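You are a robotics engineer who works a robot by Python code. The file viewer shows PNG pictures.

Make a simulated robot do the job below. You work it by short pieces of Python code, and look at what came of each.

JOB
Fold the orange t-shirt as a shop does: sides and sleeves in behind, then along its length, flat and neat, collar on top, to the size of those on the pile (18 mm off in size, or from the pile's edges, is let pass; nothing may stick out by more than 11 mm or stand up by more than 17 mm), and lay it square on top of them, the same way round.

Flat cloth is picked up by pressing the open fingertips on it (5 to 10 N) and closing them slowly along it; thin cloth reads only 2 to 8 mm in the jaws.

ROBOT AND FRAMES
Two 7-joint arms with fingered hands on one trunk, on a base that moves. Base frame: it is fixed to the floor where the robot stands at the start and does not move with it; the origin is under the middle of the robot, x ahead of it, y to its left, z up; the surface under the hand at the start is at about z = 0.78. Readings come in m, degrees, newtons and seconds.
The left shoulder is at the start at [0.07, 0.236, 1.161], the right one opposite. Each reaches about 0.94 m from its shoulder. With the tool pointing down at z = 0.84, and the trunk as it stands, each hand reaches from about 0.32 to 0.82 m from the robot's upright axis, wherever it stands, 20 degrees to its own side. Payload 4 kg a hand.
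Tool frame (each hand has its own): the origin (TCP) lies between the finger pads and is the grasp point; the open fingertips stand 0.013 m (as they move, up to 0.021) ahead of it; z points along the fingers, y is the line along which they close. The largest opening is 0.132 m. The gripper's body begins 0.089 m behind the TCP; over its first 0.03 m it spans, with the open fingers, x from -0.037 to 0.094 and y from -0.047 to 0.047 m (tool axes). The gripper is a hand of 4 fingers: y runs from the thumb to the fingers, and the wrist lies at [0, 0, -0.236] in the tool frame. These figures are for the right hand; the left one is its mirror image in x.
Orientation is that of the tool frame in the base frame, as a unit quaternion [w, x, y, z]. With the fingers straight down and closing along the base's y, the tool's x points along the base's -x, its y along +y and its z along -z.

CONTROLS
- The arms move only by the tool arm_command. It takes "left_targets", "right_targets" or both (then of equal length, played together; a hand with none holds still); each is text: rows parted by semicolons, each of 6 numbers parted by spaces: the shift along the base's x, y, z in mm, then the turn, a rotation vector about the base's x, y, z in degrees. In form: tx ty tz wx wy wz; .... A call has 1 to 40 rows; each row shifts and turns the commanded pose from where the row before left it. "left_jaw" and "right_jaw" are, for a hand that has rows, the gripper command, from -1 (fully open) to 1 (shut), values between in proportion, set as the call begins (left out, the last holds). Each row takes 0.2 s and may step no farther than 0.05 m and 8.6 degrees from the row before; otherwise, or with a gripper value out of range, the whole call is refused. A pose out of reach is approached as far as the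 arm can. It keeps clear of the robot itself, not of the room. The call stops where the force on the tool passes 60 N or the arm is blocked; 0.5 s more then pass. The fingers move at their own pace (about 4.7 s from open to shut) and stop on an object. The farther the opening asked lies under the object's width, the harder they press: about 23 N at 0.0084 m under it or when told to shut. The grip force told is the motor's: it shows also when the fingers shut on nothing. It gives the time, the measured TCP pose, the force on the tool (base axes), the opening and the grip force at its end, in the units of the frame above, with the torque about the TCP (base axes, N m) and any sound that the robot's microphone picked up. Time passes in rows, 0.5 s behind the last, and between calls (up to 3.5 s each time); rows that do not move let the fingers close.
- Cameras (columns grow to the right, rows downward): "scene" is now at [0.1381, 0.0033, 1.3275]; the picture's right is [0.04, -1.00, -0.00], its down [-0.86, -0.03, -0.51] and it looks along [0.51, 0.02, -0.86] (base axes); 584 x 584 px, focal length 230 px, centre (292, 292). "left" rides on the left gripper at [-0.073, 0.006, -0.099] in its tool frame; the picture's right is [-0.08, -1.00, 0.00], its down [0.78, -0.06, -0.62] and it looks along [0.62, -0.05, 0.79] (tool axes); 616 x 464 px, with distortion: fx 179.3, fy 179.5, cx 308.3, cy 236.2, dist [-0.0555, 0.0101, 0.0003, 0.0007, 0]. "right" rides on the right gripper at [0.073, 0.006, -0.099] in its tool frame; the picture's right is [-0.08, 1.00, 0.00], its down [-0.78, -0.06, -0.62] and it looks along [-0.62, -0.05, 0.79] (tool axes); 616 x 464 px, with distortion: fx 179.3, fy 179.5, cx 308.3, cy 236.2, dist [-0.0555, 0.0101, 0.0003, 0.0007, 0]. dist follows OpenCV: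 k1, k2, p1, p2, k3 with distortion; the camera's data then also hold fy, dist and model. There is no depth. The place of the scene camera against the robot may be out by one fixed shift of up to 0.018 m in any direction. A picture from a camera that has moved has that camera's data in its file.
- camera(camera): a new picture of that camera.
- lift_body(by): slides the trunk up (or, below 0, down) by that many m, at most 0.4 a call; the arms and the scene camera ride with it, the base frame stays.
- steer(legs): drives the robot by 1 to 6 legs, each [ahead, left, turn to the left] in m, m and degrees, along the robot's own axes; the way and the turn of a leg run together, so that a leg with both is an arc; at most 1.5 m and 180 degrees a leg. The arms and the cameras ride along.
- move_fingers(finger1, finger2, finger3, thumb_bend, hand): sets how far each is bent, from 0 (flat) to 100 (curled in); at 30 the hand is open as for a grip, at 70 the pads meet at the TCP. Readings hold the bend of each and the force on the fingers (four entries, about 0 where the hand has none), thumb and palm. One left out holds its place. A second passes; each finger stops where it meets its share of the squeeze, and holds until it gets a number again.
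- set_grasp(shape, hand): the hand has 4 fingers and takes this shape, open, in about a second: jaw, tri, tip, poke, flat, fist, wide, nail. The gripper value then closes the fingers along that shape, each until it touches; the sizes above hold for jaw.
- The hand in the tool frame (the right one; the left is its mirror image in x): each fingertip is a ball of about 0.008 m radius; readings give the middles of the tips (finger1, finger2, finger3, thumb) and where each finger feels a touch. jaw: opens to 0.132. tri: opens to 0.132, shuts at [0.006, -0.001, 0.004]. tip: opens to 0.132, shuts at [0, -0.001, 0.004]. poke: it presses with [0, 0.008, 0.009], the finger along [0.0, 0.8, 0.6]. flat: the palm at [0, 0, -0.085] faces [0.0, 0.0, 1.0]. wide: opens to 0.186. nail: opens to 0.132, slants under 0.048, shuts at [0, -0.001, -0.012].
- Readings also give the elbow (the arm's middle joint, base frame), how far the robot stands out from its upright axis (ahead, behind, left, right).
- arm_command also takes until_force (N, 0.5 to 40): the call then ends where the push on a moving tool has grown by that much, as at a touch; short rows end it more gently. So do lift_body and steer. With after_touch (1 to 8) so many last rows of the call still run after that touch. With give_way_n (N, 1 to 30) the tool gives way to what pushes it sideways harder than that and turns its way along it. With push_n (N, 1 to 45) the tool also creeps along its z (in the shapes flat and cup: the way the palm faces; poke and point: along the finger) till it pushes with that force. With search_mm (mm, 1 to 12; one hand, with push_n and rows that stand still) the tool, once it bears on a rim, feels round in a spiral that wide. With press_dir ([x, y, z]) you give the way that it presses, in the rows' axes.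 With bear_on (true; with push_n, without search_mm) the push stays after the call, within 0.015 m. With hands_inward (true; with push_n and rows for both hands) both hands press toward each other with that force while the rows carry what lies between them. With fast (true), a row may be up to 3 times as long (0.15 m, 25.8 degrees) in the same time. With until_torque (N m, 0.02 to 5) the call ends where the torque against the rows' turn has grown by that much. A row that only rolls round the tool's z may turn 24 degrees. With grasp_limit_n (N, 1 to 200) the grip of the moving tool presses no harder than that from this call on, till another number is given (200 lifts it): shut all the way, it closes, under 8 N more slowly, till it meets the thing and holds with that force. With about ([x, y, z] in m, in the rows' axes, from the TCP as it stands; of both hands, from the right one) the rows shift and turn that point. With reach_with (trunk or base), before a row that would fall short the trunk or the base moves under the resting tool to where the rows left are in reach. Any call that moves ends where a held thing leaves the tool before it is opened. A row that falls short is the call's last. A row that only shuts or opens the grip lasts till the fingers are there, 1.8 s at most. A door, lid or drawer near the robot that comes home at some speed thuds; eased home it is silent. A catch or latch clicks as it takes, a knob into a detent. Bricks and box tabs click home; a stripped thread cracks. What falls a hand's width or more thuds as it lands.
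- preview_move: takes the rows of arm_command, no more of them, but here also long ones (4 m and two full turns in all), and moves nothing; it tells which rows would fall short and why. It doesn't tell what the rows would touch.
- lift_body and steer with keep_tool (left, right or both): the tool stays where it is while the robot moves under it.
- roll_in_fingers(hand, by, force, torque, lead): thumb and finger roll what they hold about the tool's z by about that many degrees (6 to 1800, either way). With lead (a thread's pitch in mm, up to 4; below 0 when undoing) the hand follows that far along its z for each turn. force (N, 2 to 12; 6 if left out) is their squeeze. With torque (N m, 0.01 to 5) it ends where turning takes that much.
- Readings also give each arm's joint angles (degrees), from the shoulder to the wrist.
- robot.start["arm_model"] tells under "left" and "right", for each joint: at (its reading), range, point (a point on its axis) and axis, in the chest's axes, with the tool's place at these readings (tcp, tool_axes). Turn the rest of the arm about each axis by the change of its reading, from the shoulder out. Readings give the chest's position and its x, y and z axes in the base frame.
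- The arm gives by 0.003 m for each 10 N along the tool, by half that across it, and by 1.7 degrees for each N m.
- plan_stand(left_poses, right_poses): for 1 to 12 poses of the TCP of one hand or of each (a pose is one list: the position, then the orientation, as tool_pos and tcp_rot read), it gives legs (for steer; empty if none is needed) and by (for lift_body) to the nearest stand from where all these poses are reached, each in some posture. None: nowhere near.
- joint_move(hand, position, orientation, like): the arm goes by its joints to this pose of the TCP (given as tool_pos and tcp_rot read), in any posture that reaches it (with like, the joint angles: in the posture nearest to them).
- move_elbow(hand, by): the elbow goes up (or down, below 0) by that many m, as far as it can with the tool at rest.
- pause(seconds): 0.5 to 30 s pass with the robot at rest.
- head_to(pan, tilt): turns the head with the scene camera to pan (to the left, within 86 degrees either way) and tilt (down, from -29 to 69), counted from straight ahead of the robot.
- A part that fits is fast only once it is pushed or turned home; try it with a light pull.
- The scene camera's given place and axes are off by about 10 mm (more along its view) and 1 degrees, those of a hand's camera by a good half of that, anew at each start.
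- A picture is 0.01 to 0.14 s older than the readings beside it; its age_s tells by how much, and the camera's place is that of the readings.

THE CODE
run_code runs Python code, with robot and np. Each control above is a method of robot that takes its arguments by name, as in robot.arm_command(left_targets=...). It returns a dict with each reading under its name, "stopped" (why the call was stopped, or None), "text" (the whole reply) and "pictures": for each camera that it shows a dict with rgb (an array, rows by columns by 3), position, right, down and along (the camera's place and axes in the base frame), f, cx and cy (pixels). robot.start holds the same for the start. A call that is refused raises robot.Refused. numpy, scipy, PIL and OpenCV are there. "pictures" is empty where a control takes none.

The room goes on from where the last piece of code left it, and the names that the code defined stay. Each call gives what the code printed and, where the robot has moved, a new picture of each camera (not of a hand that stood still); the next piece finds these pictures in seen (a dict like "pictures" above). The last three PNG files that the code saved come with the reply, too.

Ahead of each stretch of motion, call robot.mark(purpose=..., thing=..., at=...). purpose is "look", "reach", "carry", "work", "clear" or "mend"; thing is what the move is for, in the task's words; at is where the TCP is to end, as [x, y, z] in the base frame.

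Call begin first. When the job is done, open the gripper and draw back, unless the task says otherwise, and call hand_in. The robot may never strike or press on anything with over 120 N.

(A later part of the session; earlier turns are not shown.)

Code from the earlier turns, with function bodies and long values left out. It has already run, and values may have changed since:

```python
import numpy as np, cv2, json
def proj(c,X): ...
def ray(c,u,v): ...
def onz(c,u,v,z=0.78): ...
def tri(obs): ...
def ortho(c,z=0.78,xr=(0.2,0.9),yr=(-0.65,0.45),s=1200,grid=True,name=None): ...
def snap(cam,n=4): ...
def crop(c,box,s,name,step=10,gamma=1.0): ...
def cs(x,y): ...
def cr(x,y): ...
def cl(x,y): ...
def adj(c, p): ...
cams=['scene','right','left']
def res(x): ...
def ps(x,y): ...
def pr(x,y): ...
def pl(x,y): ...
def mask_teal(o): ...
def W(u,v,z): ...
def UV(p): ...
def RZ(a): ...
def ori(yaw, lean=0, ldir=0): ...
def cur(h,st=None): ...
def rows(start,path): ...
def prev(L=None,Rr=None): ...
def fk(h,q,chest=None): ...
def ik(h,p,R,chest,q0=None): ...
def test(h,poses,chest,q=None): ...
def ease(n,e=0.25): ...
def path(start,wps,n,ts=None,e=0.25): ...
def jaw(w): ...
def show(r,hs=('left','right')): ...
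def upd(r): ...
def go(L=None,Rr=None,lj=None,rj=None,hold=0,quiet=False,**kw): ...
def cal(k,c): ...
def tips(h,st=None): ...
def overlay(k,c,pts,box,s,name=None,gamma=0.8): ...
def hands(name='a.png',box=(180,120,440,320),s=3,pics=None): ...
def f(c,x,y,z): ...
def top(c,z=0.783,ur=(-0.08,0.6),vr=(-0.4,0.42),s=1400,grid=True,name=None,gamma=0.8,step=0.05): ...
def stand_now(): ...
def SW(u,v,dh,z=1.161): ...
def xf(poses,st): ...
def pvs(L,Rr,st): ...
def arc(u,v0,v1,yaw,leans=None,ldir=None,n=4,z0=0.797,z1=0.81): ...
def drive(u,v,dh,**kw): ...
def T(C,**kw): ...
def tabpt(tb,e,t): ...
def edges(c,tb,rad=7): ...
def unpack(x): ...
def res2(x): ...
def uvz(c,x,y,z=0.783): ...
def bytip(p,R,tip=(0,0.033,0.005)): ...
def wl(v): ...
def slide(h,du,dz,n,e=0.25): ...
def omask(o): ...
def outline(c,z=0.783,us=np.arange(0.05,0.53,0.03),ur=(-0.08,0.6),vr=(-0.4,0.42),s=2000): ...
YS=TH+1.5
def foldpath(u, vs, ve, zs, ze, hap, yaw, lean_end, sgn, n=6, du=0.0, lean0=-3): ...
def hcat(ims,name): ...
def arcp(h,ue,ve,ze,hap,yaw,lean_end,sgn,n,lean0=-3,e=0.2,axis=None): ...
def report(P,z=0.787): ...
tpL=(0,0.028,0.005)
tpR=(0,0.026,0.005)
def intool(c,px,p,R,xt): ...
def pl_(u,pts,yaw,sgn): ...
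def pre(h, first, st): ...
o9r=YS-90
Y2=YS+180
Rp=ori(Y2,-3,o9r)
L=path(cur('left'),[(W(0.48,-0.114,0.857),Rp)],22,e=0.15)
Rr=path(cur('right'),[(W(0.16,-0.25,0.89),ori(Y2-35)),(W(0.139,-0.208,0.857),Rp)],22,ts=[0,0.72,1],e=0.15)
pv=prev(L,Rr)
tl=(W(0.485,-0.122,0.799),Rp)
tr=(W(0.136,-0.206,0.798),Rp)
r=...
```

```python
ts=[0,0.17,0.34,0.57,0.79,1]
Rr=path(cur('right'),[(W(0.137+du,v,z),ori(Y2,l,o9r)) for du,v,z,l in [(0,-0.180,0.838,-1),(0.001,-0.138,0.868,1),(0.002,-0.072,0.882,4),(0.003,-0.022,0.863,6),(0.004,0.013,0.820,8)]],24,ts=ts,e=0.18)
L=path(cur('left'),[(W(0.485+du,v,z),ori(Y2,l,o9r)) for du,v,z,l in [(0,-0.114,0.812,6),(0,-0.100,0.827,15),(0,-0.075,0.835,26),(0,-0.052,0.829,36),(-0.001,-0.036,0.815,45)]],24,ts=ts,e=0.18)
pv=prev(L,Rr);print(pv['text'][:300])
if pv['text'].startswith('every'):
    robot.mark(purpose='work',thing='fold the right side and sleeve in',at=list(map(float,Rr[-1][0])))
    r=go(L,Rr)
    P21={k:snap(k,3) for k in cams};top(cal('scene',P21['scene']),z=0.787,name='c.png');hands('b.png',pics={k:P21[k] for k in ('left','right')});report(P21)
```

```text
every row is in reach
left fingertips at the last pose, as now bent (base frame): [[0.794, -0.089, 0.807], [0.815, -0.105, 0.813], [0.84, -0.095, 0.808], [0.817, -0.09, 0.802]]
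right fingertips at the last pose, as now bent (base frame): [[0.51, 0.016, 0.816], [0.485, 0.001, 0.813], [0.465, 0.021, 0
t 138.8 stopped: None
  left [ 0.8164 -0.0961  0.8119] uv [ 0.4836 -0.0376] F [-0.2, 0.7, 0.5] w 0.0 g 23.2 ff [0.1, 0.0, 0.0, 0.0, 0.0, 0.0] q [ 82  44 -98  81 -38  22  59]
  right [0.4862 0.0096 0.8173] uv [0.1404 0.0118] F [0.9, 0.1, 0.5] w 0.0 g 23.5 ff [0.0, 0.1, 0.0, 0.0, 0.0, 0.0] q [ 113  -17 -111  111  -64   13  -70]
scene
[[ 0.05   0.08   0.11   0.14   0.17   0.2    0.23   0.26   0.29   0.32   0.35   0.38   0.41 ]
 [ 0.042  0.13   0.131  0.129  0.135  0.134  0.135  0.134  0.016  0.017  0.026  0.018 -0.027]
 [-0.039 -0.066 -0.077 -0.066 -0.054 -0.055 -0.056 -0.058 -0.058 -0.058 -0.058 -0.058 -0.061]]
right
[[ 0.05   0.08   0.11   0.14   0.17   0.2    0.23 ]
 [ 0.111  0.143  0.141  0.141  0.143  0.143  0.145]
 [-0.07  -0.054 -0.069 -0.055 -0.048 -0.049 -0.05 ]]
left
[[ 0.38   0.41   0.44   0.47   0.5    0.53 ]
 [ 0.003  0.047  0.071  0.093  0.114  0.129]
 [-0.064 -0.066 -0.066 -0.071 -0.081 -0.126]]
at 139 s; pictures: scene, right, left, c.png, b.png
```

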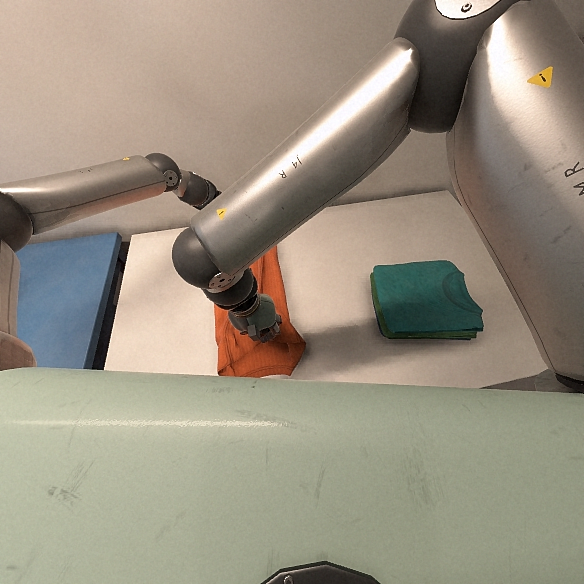

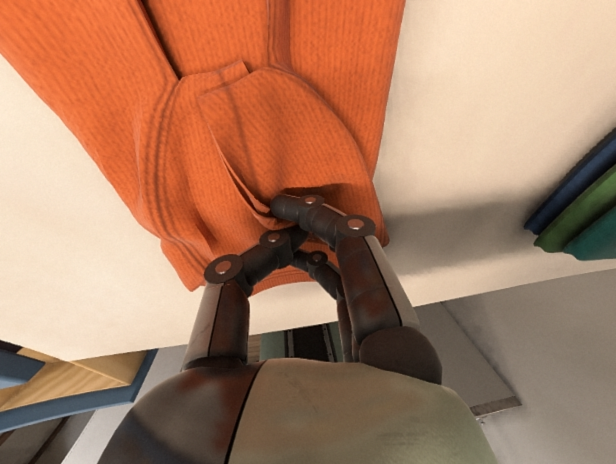

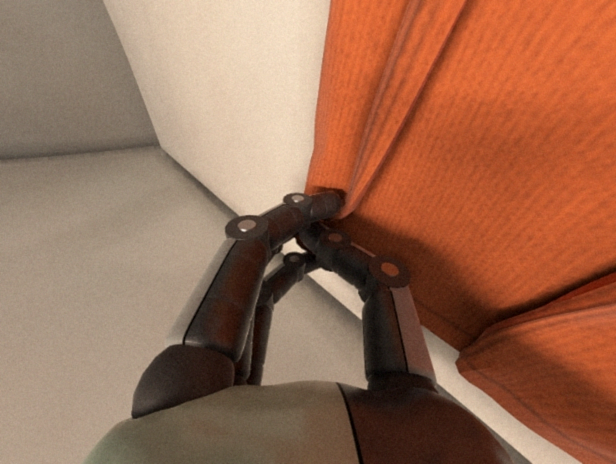

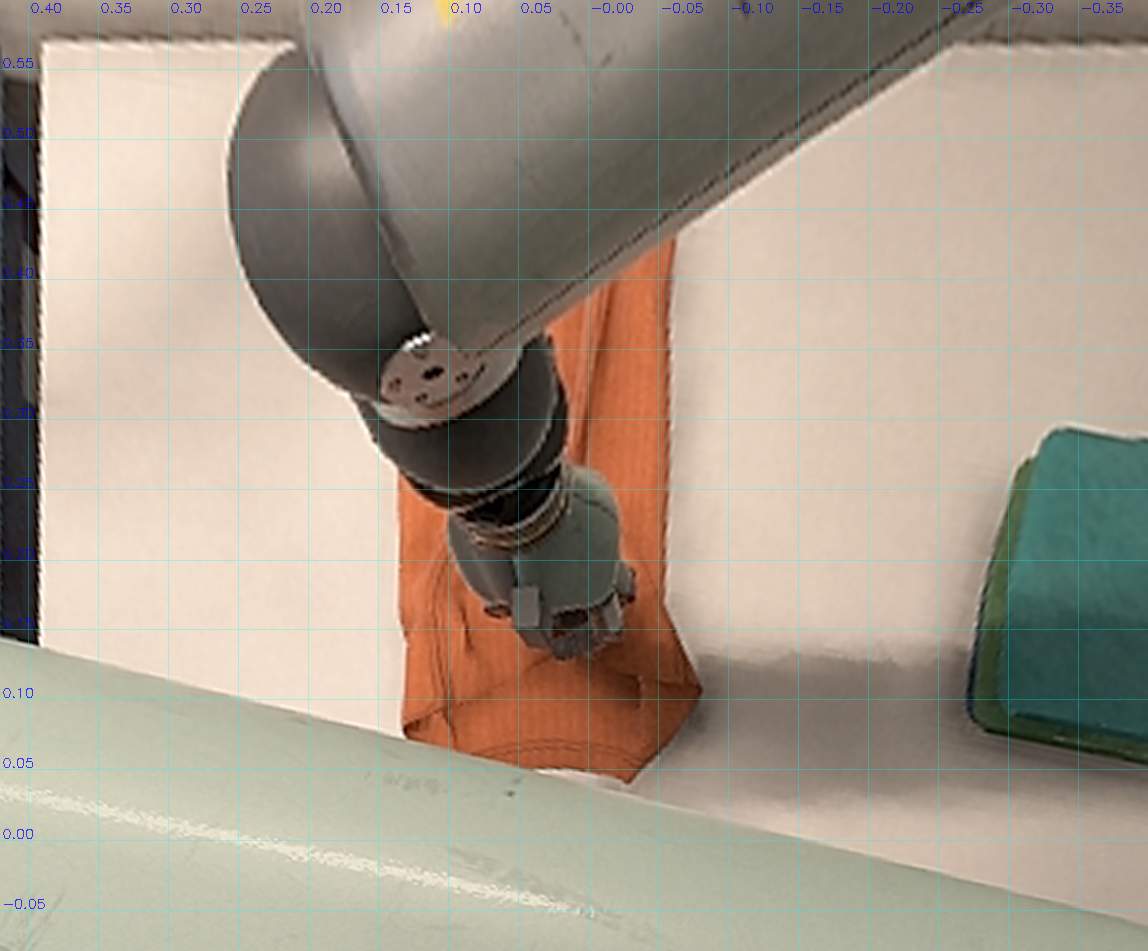

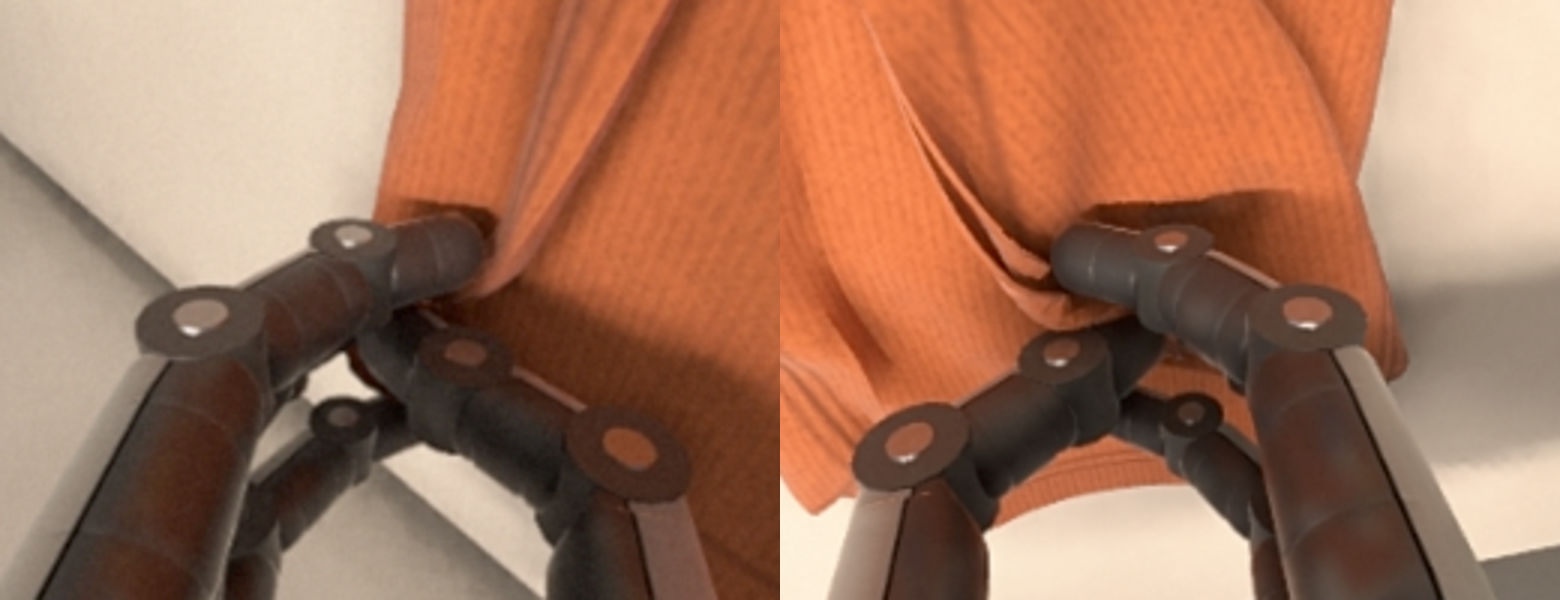

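```python
Rr=path(cur('right'),[(W(0.133,0.042,0.820),ori(Y2,4,o9r))],6)
L=path(cur('left'),[(W(0.484,-0.032,0.814),ori(Y2,45,o9r))],6)
pv=prev(L,Rr);print(pv['text'][:100])
if pv['text'].startswith('every'):
    r=go(L,Rr)
    P22={k:snap(k,3) for k in cams};top(cal('scene',P22['scene']),z=0.787,name='c.png');crop(P22['right'],(60,0,460,320),3,'b.png',gamma=0.8);report(P22)
```

```text
every row is in reach
left fingertips at the last pose, as now bent (base frame): [[0.796, -0.081, 0
t 140.6 stopped: None
  left [ 0.8176 -0.0902  0.8142] uv [ 0.4838 -0.0316] F [-0.7, 0.8, 0.2] w 0.0 g 23.0 ff [0.1, 0.1, 0.0, 0.1, 0.1, 0.0] q [ 82  45 -98  81 -38  23  58]
  right [0.4838 0.0404 0.8205] uv [0.1329 0.0418] F [1.2, -0.6, 0.1] w 0.0 g 23.5 ff [0.1, 0.0, 0.1, 0.0, 0.1, 0.0] q [ 112  -18 -109  110  -63   12  -69]
scene
[[ 0.05   0.08   0.11   0.14   0.17   0.2    0.23   0.26   0.29   0.32   0.35   0.38   0.41   0.44 ]
 [ 0.043  0.132  0.131  0.129  0.135  0.134  0.01   0.046  0.045  0.118  0.06   0.044 -0.006 -0.047]
 [-0.036 -0.06  -0.071 -0.051 -0.051 -0.051 -0.052 -0.053 -0.055 -0.057 -0.057 -0.058 -0.059 -0.059]]
right
[[ 0.05   0.08   0.11   0.14   0.17   0.2    0.23 ]
 [ 0.093  0.142  0.14   0.141  0.143  0.143  0.145]
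 [-0.021 -0.077 -0.056 -0.043 -0.044 -0.045 -0.047]]
left
[[ 0.38   0.41   0.44   0.47   0.5    0.53 ]
 [ 0.011  0.053  0.076  0.098  0.12   0.132]
 [-0.059 -0.064 -0.065 -0.07  -0.083 -0.118]]
at 141 s; pictures: scene, right, left, c.png, b.png
```

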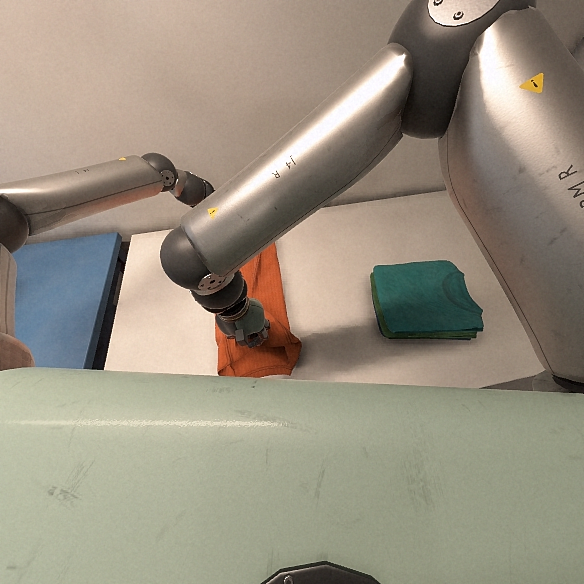

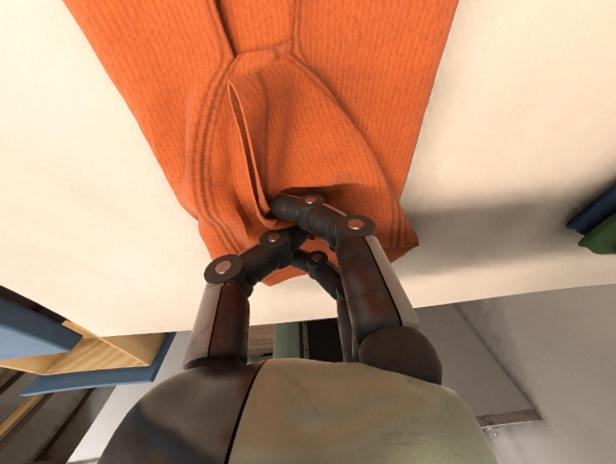

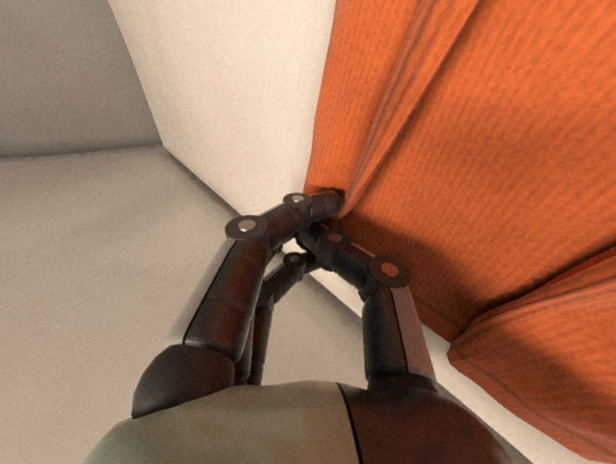

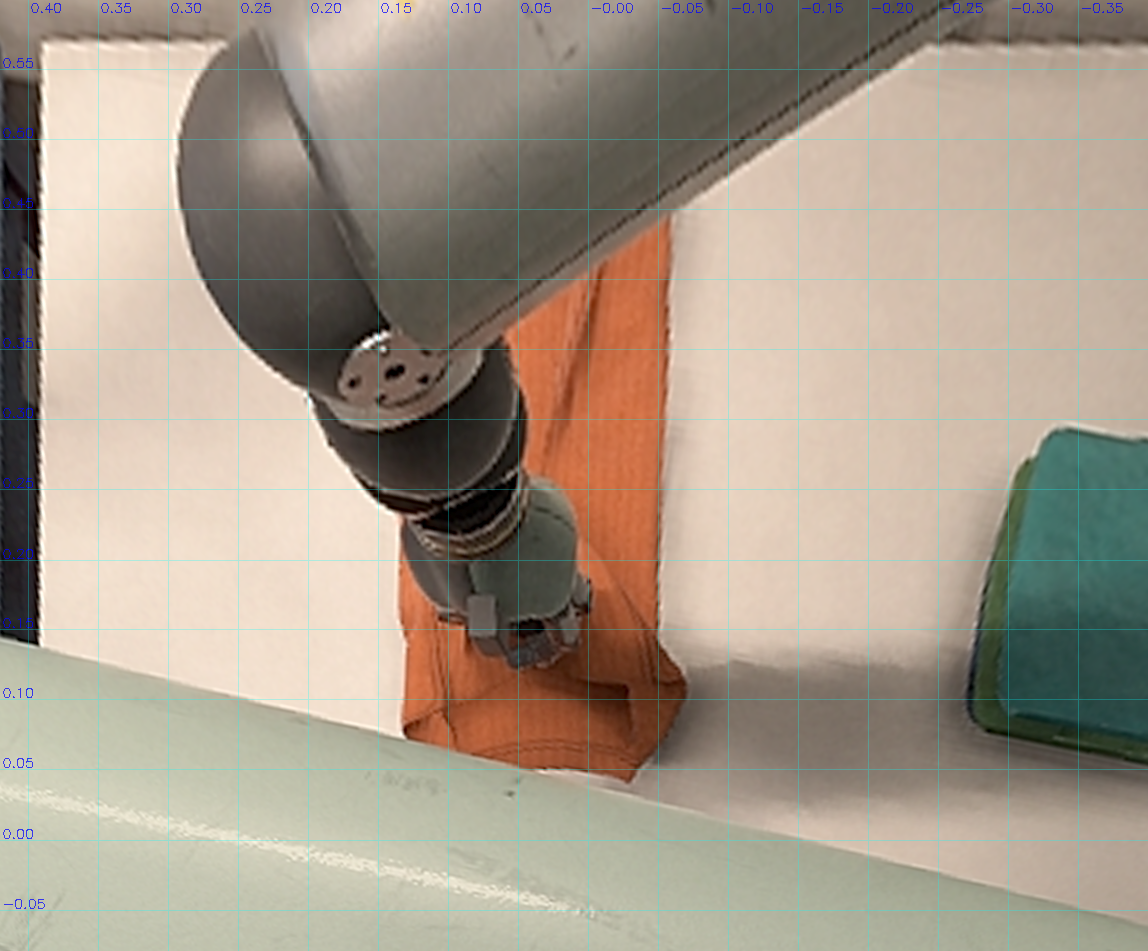

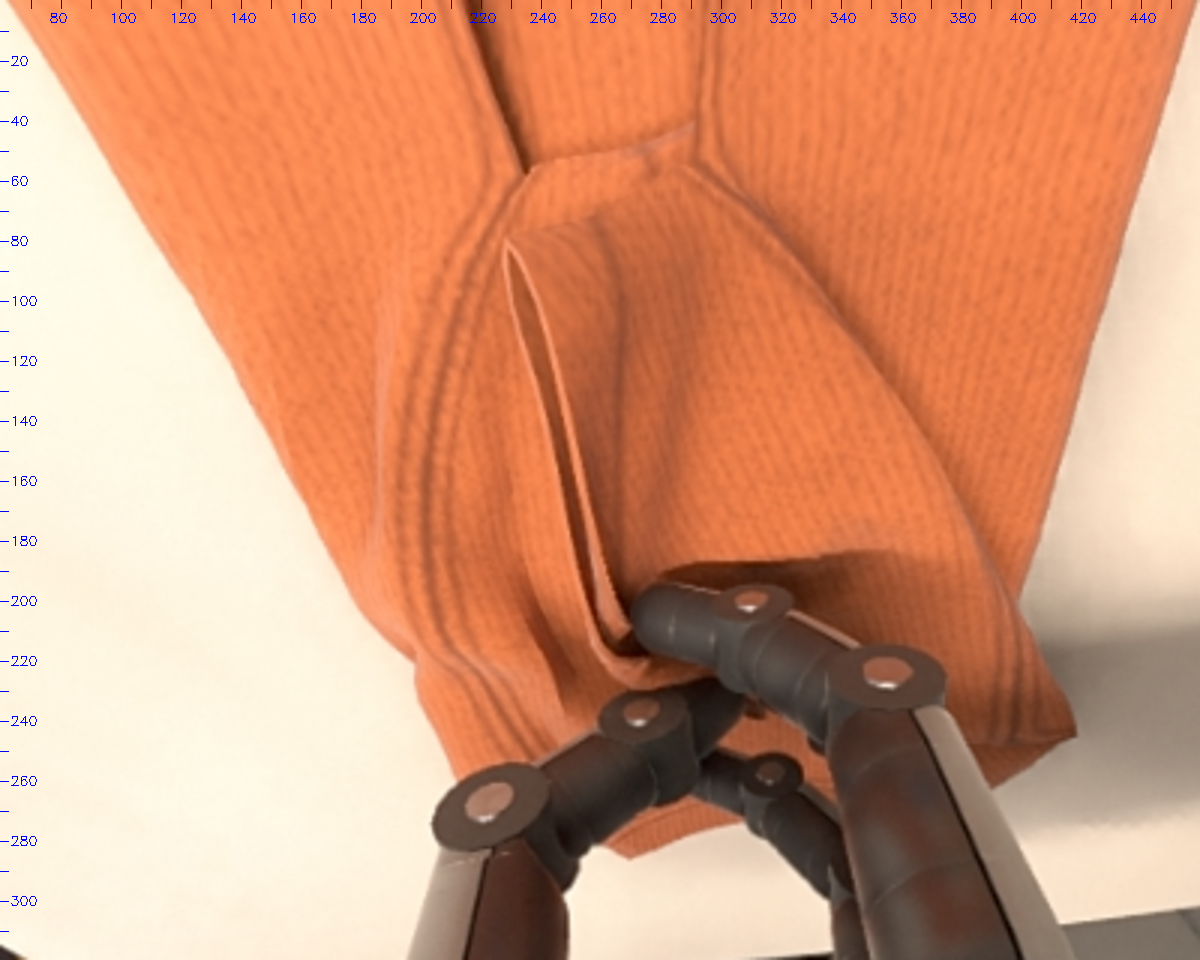

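```python
Rr=path(cur('right'),[(W(0.135,0.070,0.818),ori(Y2,-2,o9r))],8,e=0);L=path(cur('left'),[(W(0.484,-0.007,0.820),ori(Y2,40,o9r))],8,e=0)
Rr2=path(Rr[-1],[bytip(W(0.137,0.06,0.811),ori(Y2,-8,o9r),tpL),bytip(W(0.14,0.09,0.812),ori(Y2,-12,o9r),tpL),bytip(W(0.14,0.097,0.825),ori(Y2,-12,o9r),tpL)],12,ts=[0,0.35,0.8,1],e=0.15)
L2=path(L[-1],[bytip(W(0.484,-0.028,0.809),ori(Y2,10,o9r),tpR),bytip(W(0.484,-0.008,0.802),ori(Y2,-4,o9r),tpR),bytip(W(0.484,0.026,0.801),ori(Y2,-12,o9r),tpR),bytip(W(0.484,0.036,0.812),ori(Y2,-12,o9r),tpR)],12,ts=[0,0.38,0.58,0.88,1],e=0.15)
pv=prev(L+L2,Rr+Rr2);print(pv['text'][:300])
if pv['text'].startswith('every'):
    r=go(L+L2,Rr+Rr2,jaw(0.036),jaw(0.04))
    P23={k:snap(k,3) for k in cams};top(cal('scene',P23['scene']),z=0.787,name='c.png');report(P23)
```

```text
every row is in reach
left fingertips at the last pose, as now bent (base frame): [[0.811, 0.013, 0.824], [0.831, -0.008, 0.812], [0.856, 0.006, 0.824], [0.832, 0.002, 0.822]]
right fingertips at the last pose, as now bent (base frame): [[0.527, 0.126, 0.838], [0.502, 0.11, 0.825], [0.482, 0.132, 0.
t 145.4 stopped: None
  left [0.8331 0.0002 0.8222] uv [0.4841 0.0602] F [-0.3, -0.2, -0.3] w 0.036 g 0.1 ff [0.0, 0.0, 0.1, 0.0, 0.1, 0.0] q [ 104   13 -128   65  -75   22   65]
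  right [0.5032 0.1191 0.8358] uv [0.139  0.1226] F [0.7, -0.2, 0.2] w 0.0393 g 0.0 ff [0.0, 0.1, 0.0, 0.0, 0.0, 0.0] q [ 108  -15 -106  108  -54    6  -72]
scene
[[ 0.05   0.08   0.11   0.14   0.17   0.2    0.23   0.26   0.29   0.32   0.35   0.38   0.41   0.44 ]
 [ 0.04   0.132  0.132  0.13   0.132  0.066  0.075  0.105  0.095  0.089  0.141  0.093  0.092 -0.001]
 [-0.036 -0.06  -0.072 -0.051 -0.052 -0.052 -0.053 -0.054 -0.056 -0.058 -0.058 -0.058 -0.057 -0.056]]
right
[[ 0.05   0.08   0.11   0.14   0.17   0.2    0.23   0.26 ]
 [ 0.249  0.201  0.139  0.142  0.143  0.143  0.394  0.145]
 [-0.056 -0.083 -0.062 -0.044 -0.047 -0.045 -0.019  0.14 ]]
left
[[ 0.38   0.41   0.44   0.47   0.5    0.53 ]
 [ 0.136  0.363  0.134  0.13   0.129  0.106]
 [-0.002 -0.059 -0.059 -0.058 -0.057 -0.046]]
at 145 s; pictures: scene, right, left, c.png
```

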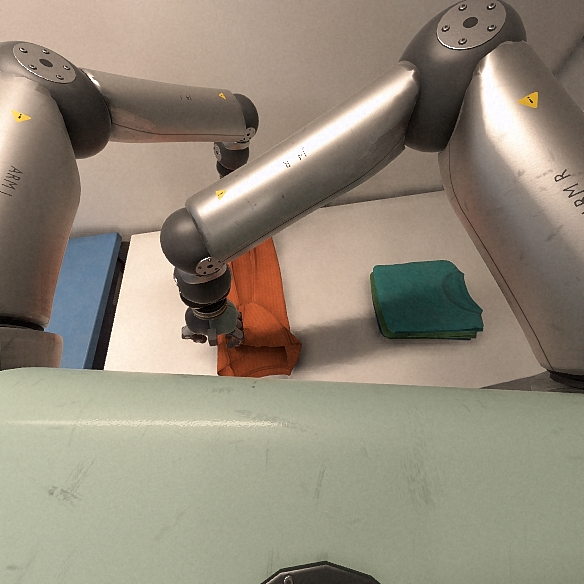

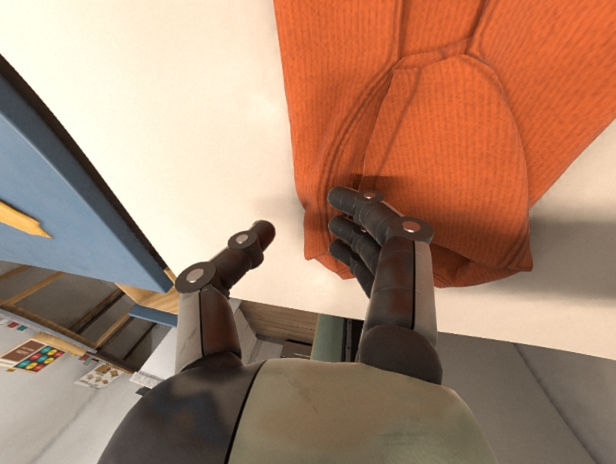

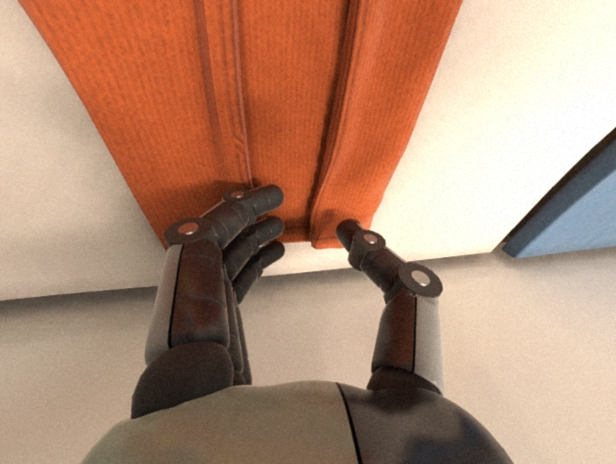

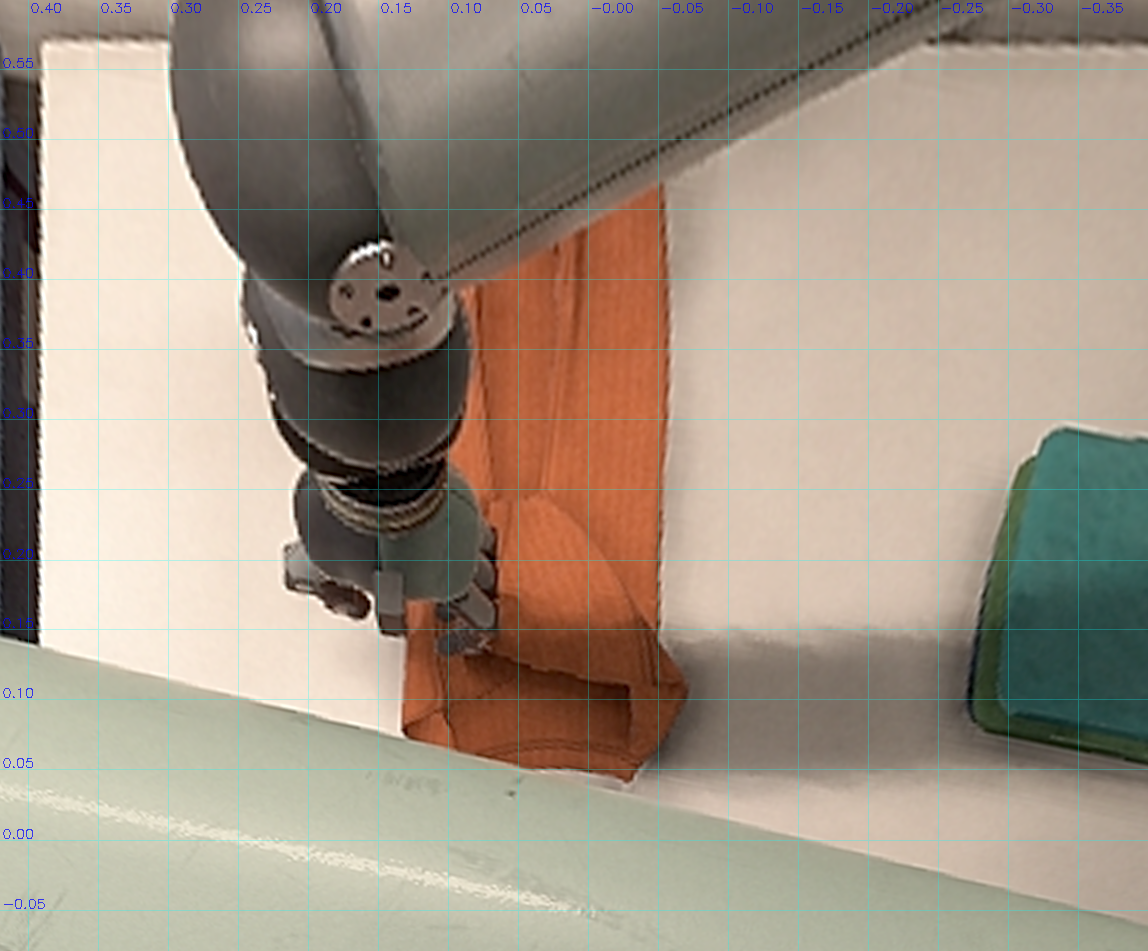

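```python
L=path(cur('left'),[(W(0.48,0.075,0.86),ori(Y2-8,-8,o9r)),(W(0.42,0.19,0.90),ori(YS+110))],13,ts=[0,0.25,1],e=0.15)
Rr=path(cur('right'),[(W(0.14,0.10,0.875),ori(Y2-8,-8,o9r)),(W(0.16,-0.12,0.90),ori(YS+110))],13,ts=[0,0.2,1],e=0.15)
pv=prev(L,Rr);print(pv['text'][:200])
if pv['text'].startswith('every'):
    robot.mark(purpose='clear',thing='right side of the orange t-shirt',at=list(map(float,Rr[-1][0])))
    r=go(L,Rr)
    P24={k:snap(k,4) for k in cams};top(cal('scene',P24['scene']),z=0.787,name='c.png');report(P24);crop(P24['scene'],(195,215,325,385),7,'a.png',gamma=0.8)
```

```text
every row is in reach
left fingertips at the last pose, as now bent (base frame): [[0.76, 0.156, 0.895], [0.765, 0.134, 0.895], [0.77, 0.111, 0.895], [0.818, 0.145, 0.896]]
right fingertips at the las
t 148.4 stopped: None
  left [0.7901 0.1391 0.9002] uv [0.4186 0.19  ] F [-0.3, -0.2, -0.1] w 0.036 g 0.1 ff [0.0, 0.0, 0.0, 0.0, 0.0, 0.1] q [ 125   46 -132  100  -70   20   -5]
  right [ 0.4839 -0.1234  0.9002] uv [ 0.1602 -0.1197] F [0.6, -0.2, 0.2] w 0.0393 g 0.1 ff [0.0, 0.0, 0.1, 0.0, 0.1, 0.0] q [ 116   17 -106  128  -68   14  -15]
scene
[[ 0.05   0.08   0.11   0.14   0.17   0.2    0.23   0.26   0.29   0.32   0.35   0.38   0.41   0.44   0.47   0.5    0.53 ]
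 [ 0.043  0.132  0.132  0.129  0.135  0.134  0.136  0.136  0.138  0.138  0.139  0.139  0.139  0.137  0.134  0.134  0.13 ]
 [-0.036 -0.06  -0.071 -0.052 -0.052 -0.052 -0.053 -0.054 -0.056 -0.057 -0.136 -0.184 -0.178 -0.056 -0.054 -0.204 -0.05 ]]
right
[[ 0.05   0.08   0.11   0.14   0.17   0.2    0.23   0.26   0.29   0.32   0.35   0.38   0.41   0.44   0.47   0.5    0.53 ]
 [ 0.11   0.153  0.15   0.147  0.149  0.151  0.42   0.255  0.081  0.104  0.152  0.155  0.153  0.152  0.145  0.144  0.13 ]
 [-0.077 -0.002 -0.051 -0.047 -0.046 -0.047 -0.048 -0.049 -0.051 -0.054 -0.055 -0.053 -0.053 -0.05  -0.048 -0.047 -0.029]]
left
[[ 0.05   0.08   0.11   0.14   0.17   0.2    0.23   0.26   0.29   0.32   0.38   0.41   0.44   0.47   0.5    0.53 ]
 [-0.02   0.067  0.13   0.13   0.134  0.134  0.134  0.136  0.136  0.138  0.113  0.138  0.135  0.136  0.128  0.108]
 [-0.048 -0.101 -0.08  -0.062 -0.058 -0.06  -0.062  0.029  0.06   0.098  0.098 -0.064 -0.066 -0.067 -0.065 -0.062]]
at 148 s; pictures: scene, right, left, c.png, a.png
```

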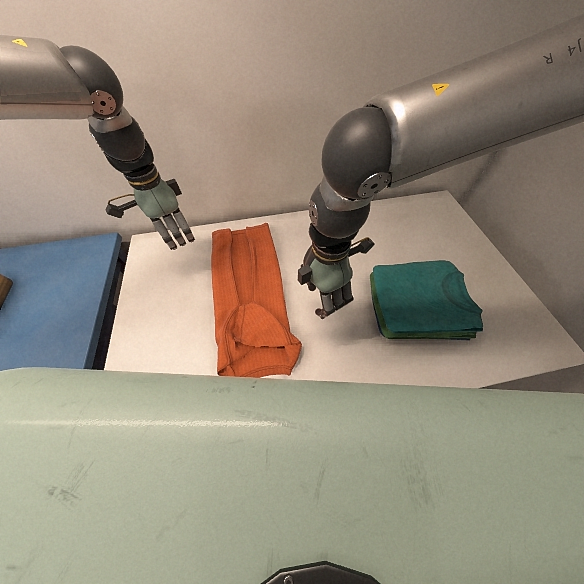

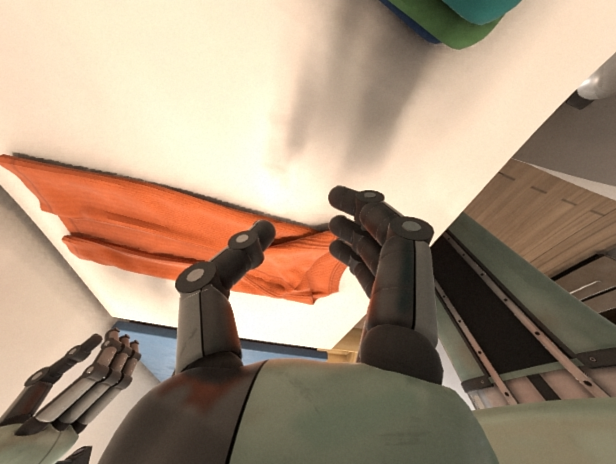

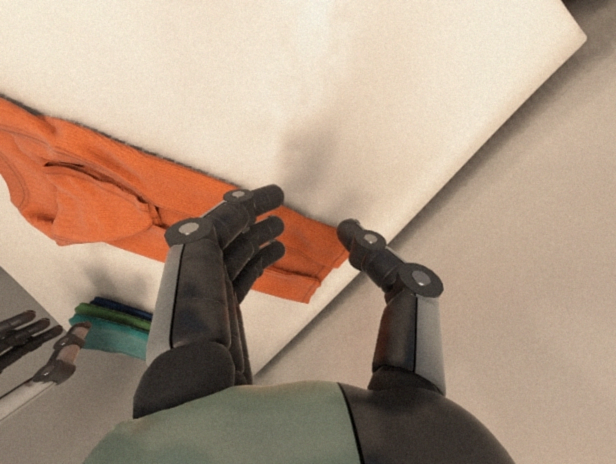

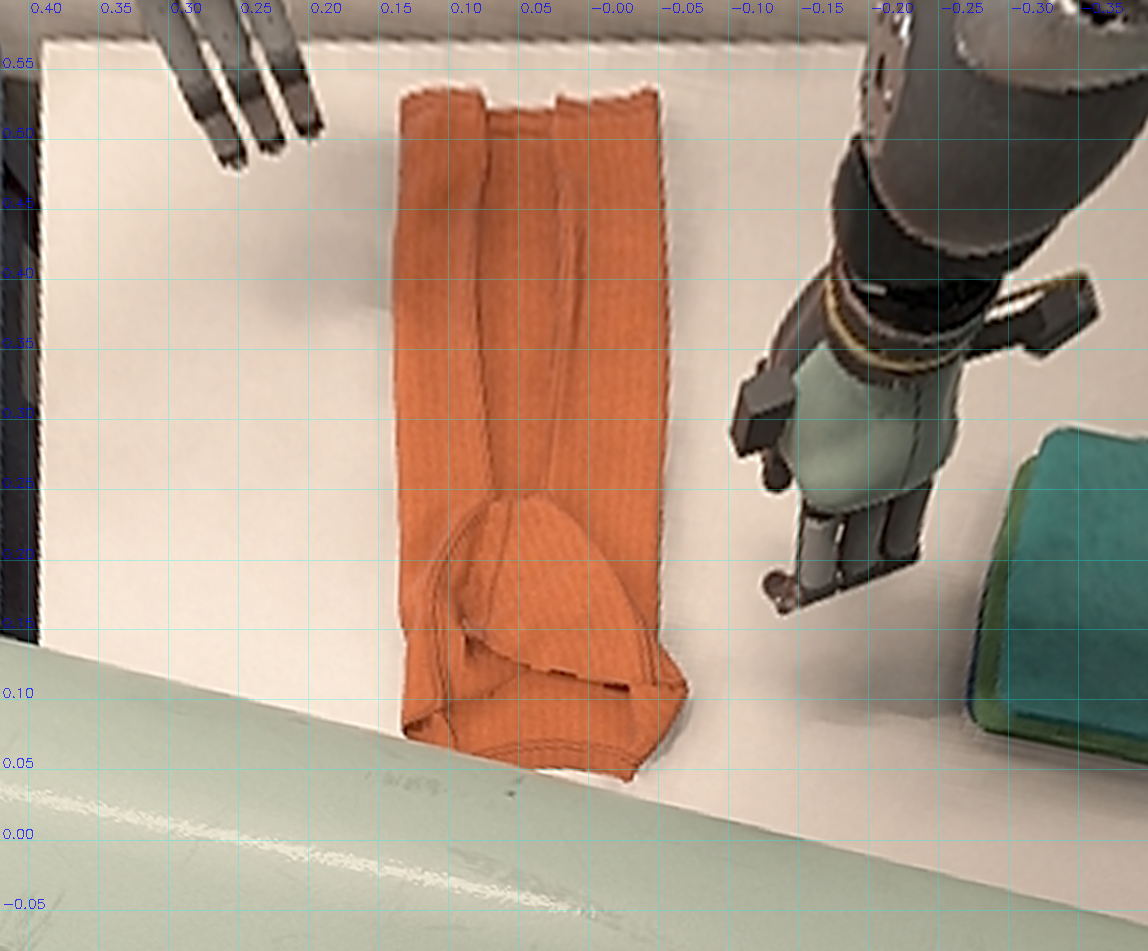

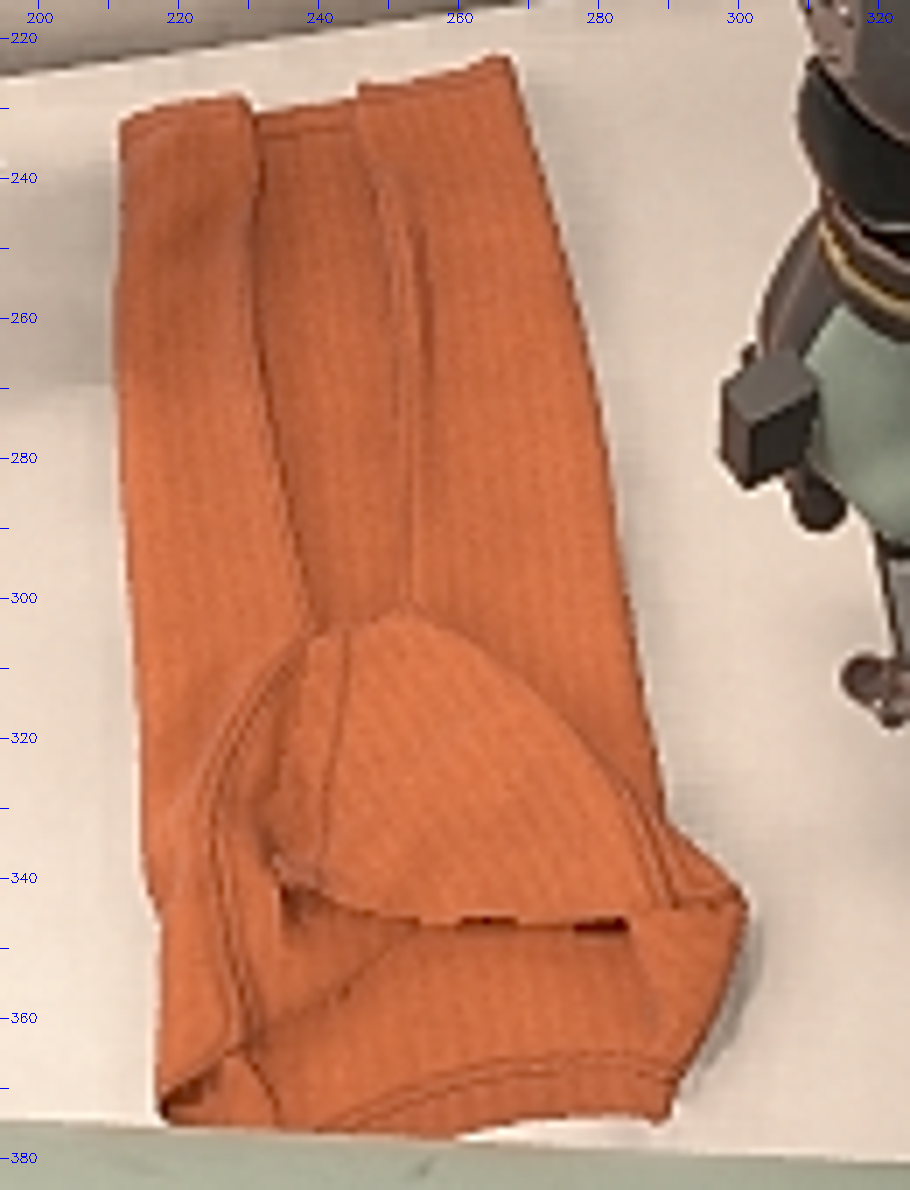

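```python
crop(P23['right'],(280,30,560,300),4,'a.png',gamma=0.8);crop(P24['left'],(0,90,360,320),4,'b.png',gamma=0.9);crop(P24['right'],(0,140,360,320),4,'c.png',gamma=0.9)
CC={'scene':cal('scene',P24['scene']),'r23':cal('right',P23['right']),'left':cal('left',P24['left']),'right':cal('right',P24['right'])}
print('peakR',T(CC,scene=(301.3,344),r23=(532,269),left=(58,245)))
print('pitR',T(CC,scene=(253,300.5),r23=(467,52)))
print('pitL',T(CC,scene=(238,304.5),r23=(398,60)))
```

```text
peakR (array([ 0.0983, -0.0681,  0.8054]), [array([-0.5,  1. ]), array([12.4, -3.2]), array([-3.6, -2.1])])
pitR (array([0.2365, 0.035 , 0.7961]), [array([-1.8,  3. ]), array([ 23.9, -21.7])])
pitL (array([0.2308, 0.072 , 0.807 ]), [array([-1.5,  1.6]), array([11.4, -9.7])])
at 148 s; pictures: a.png, b.png, c.png
```

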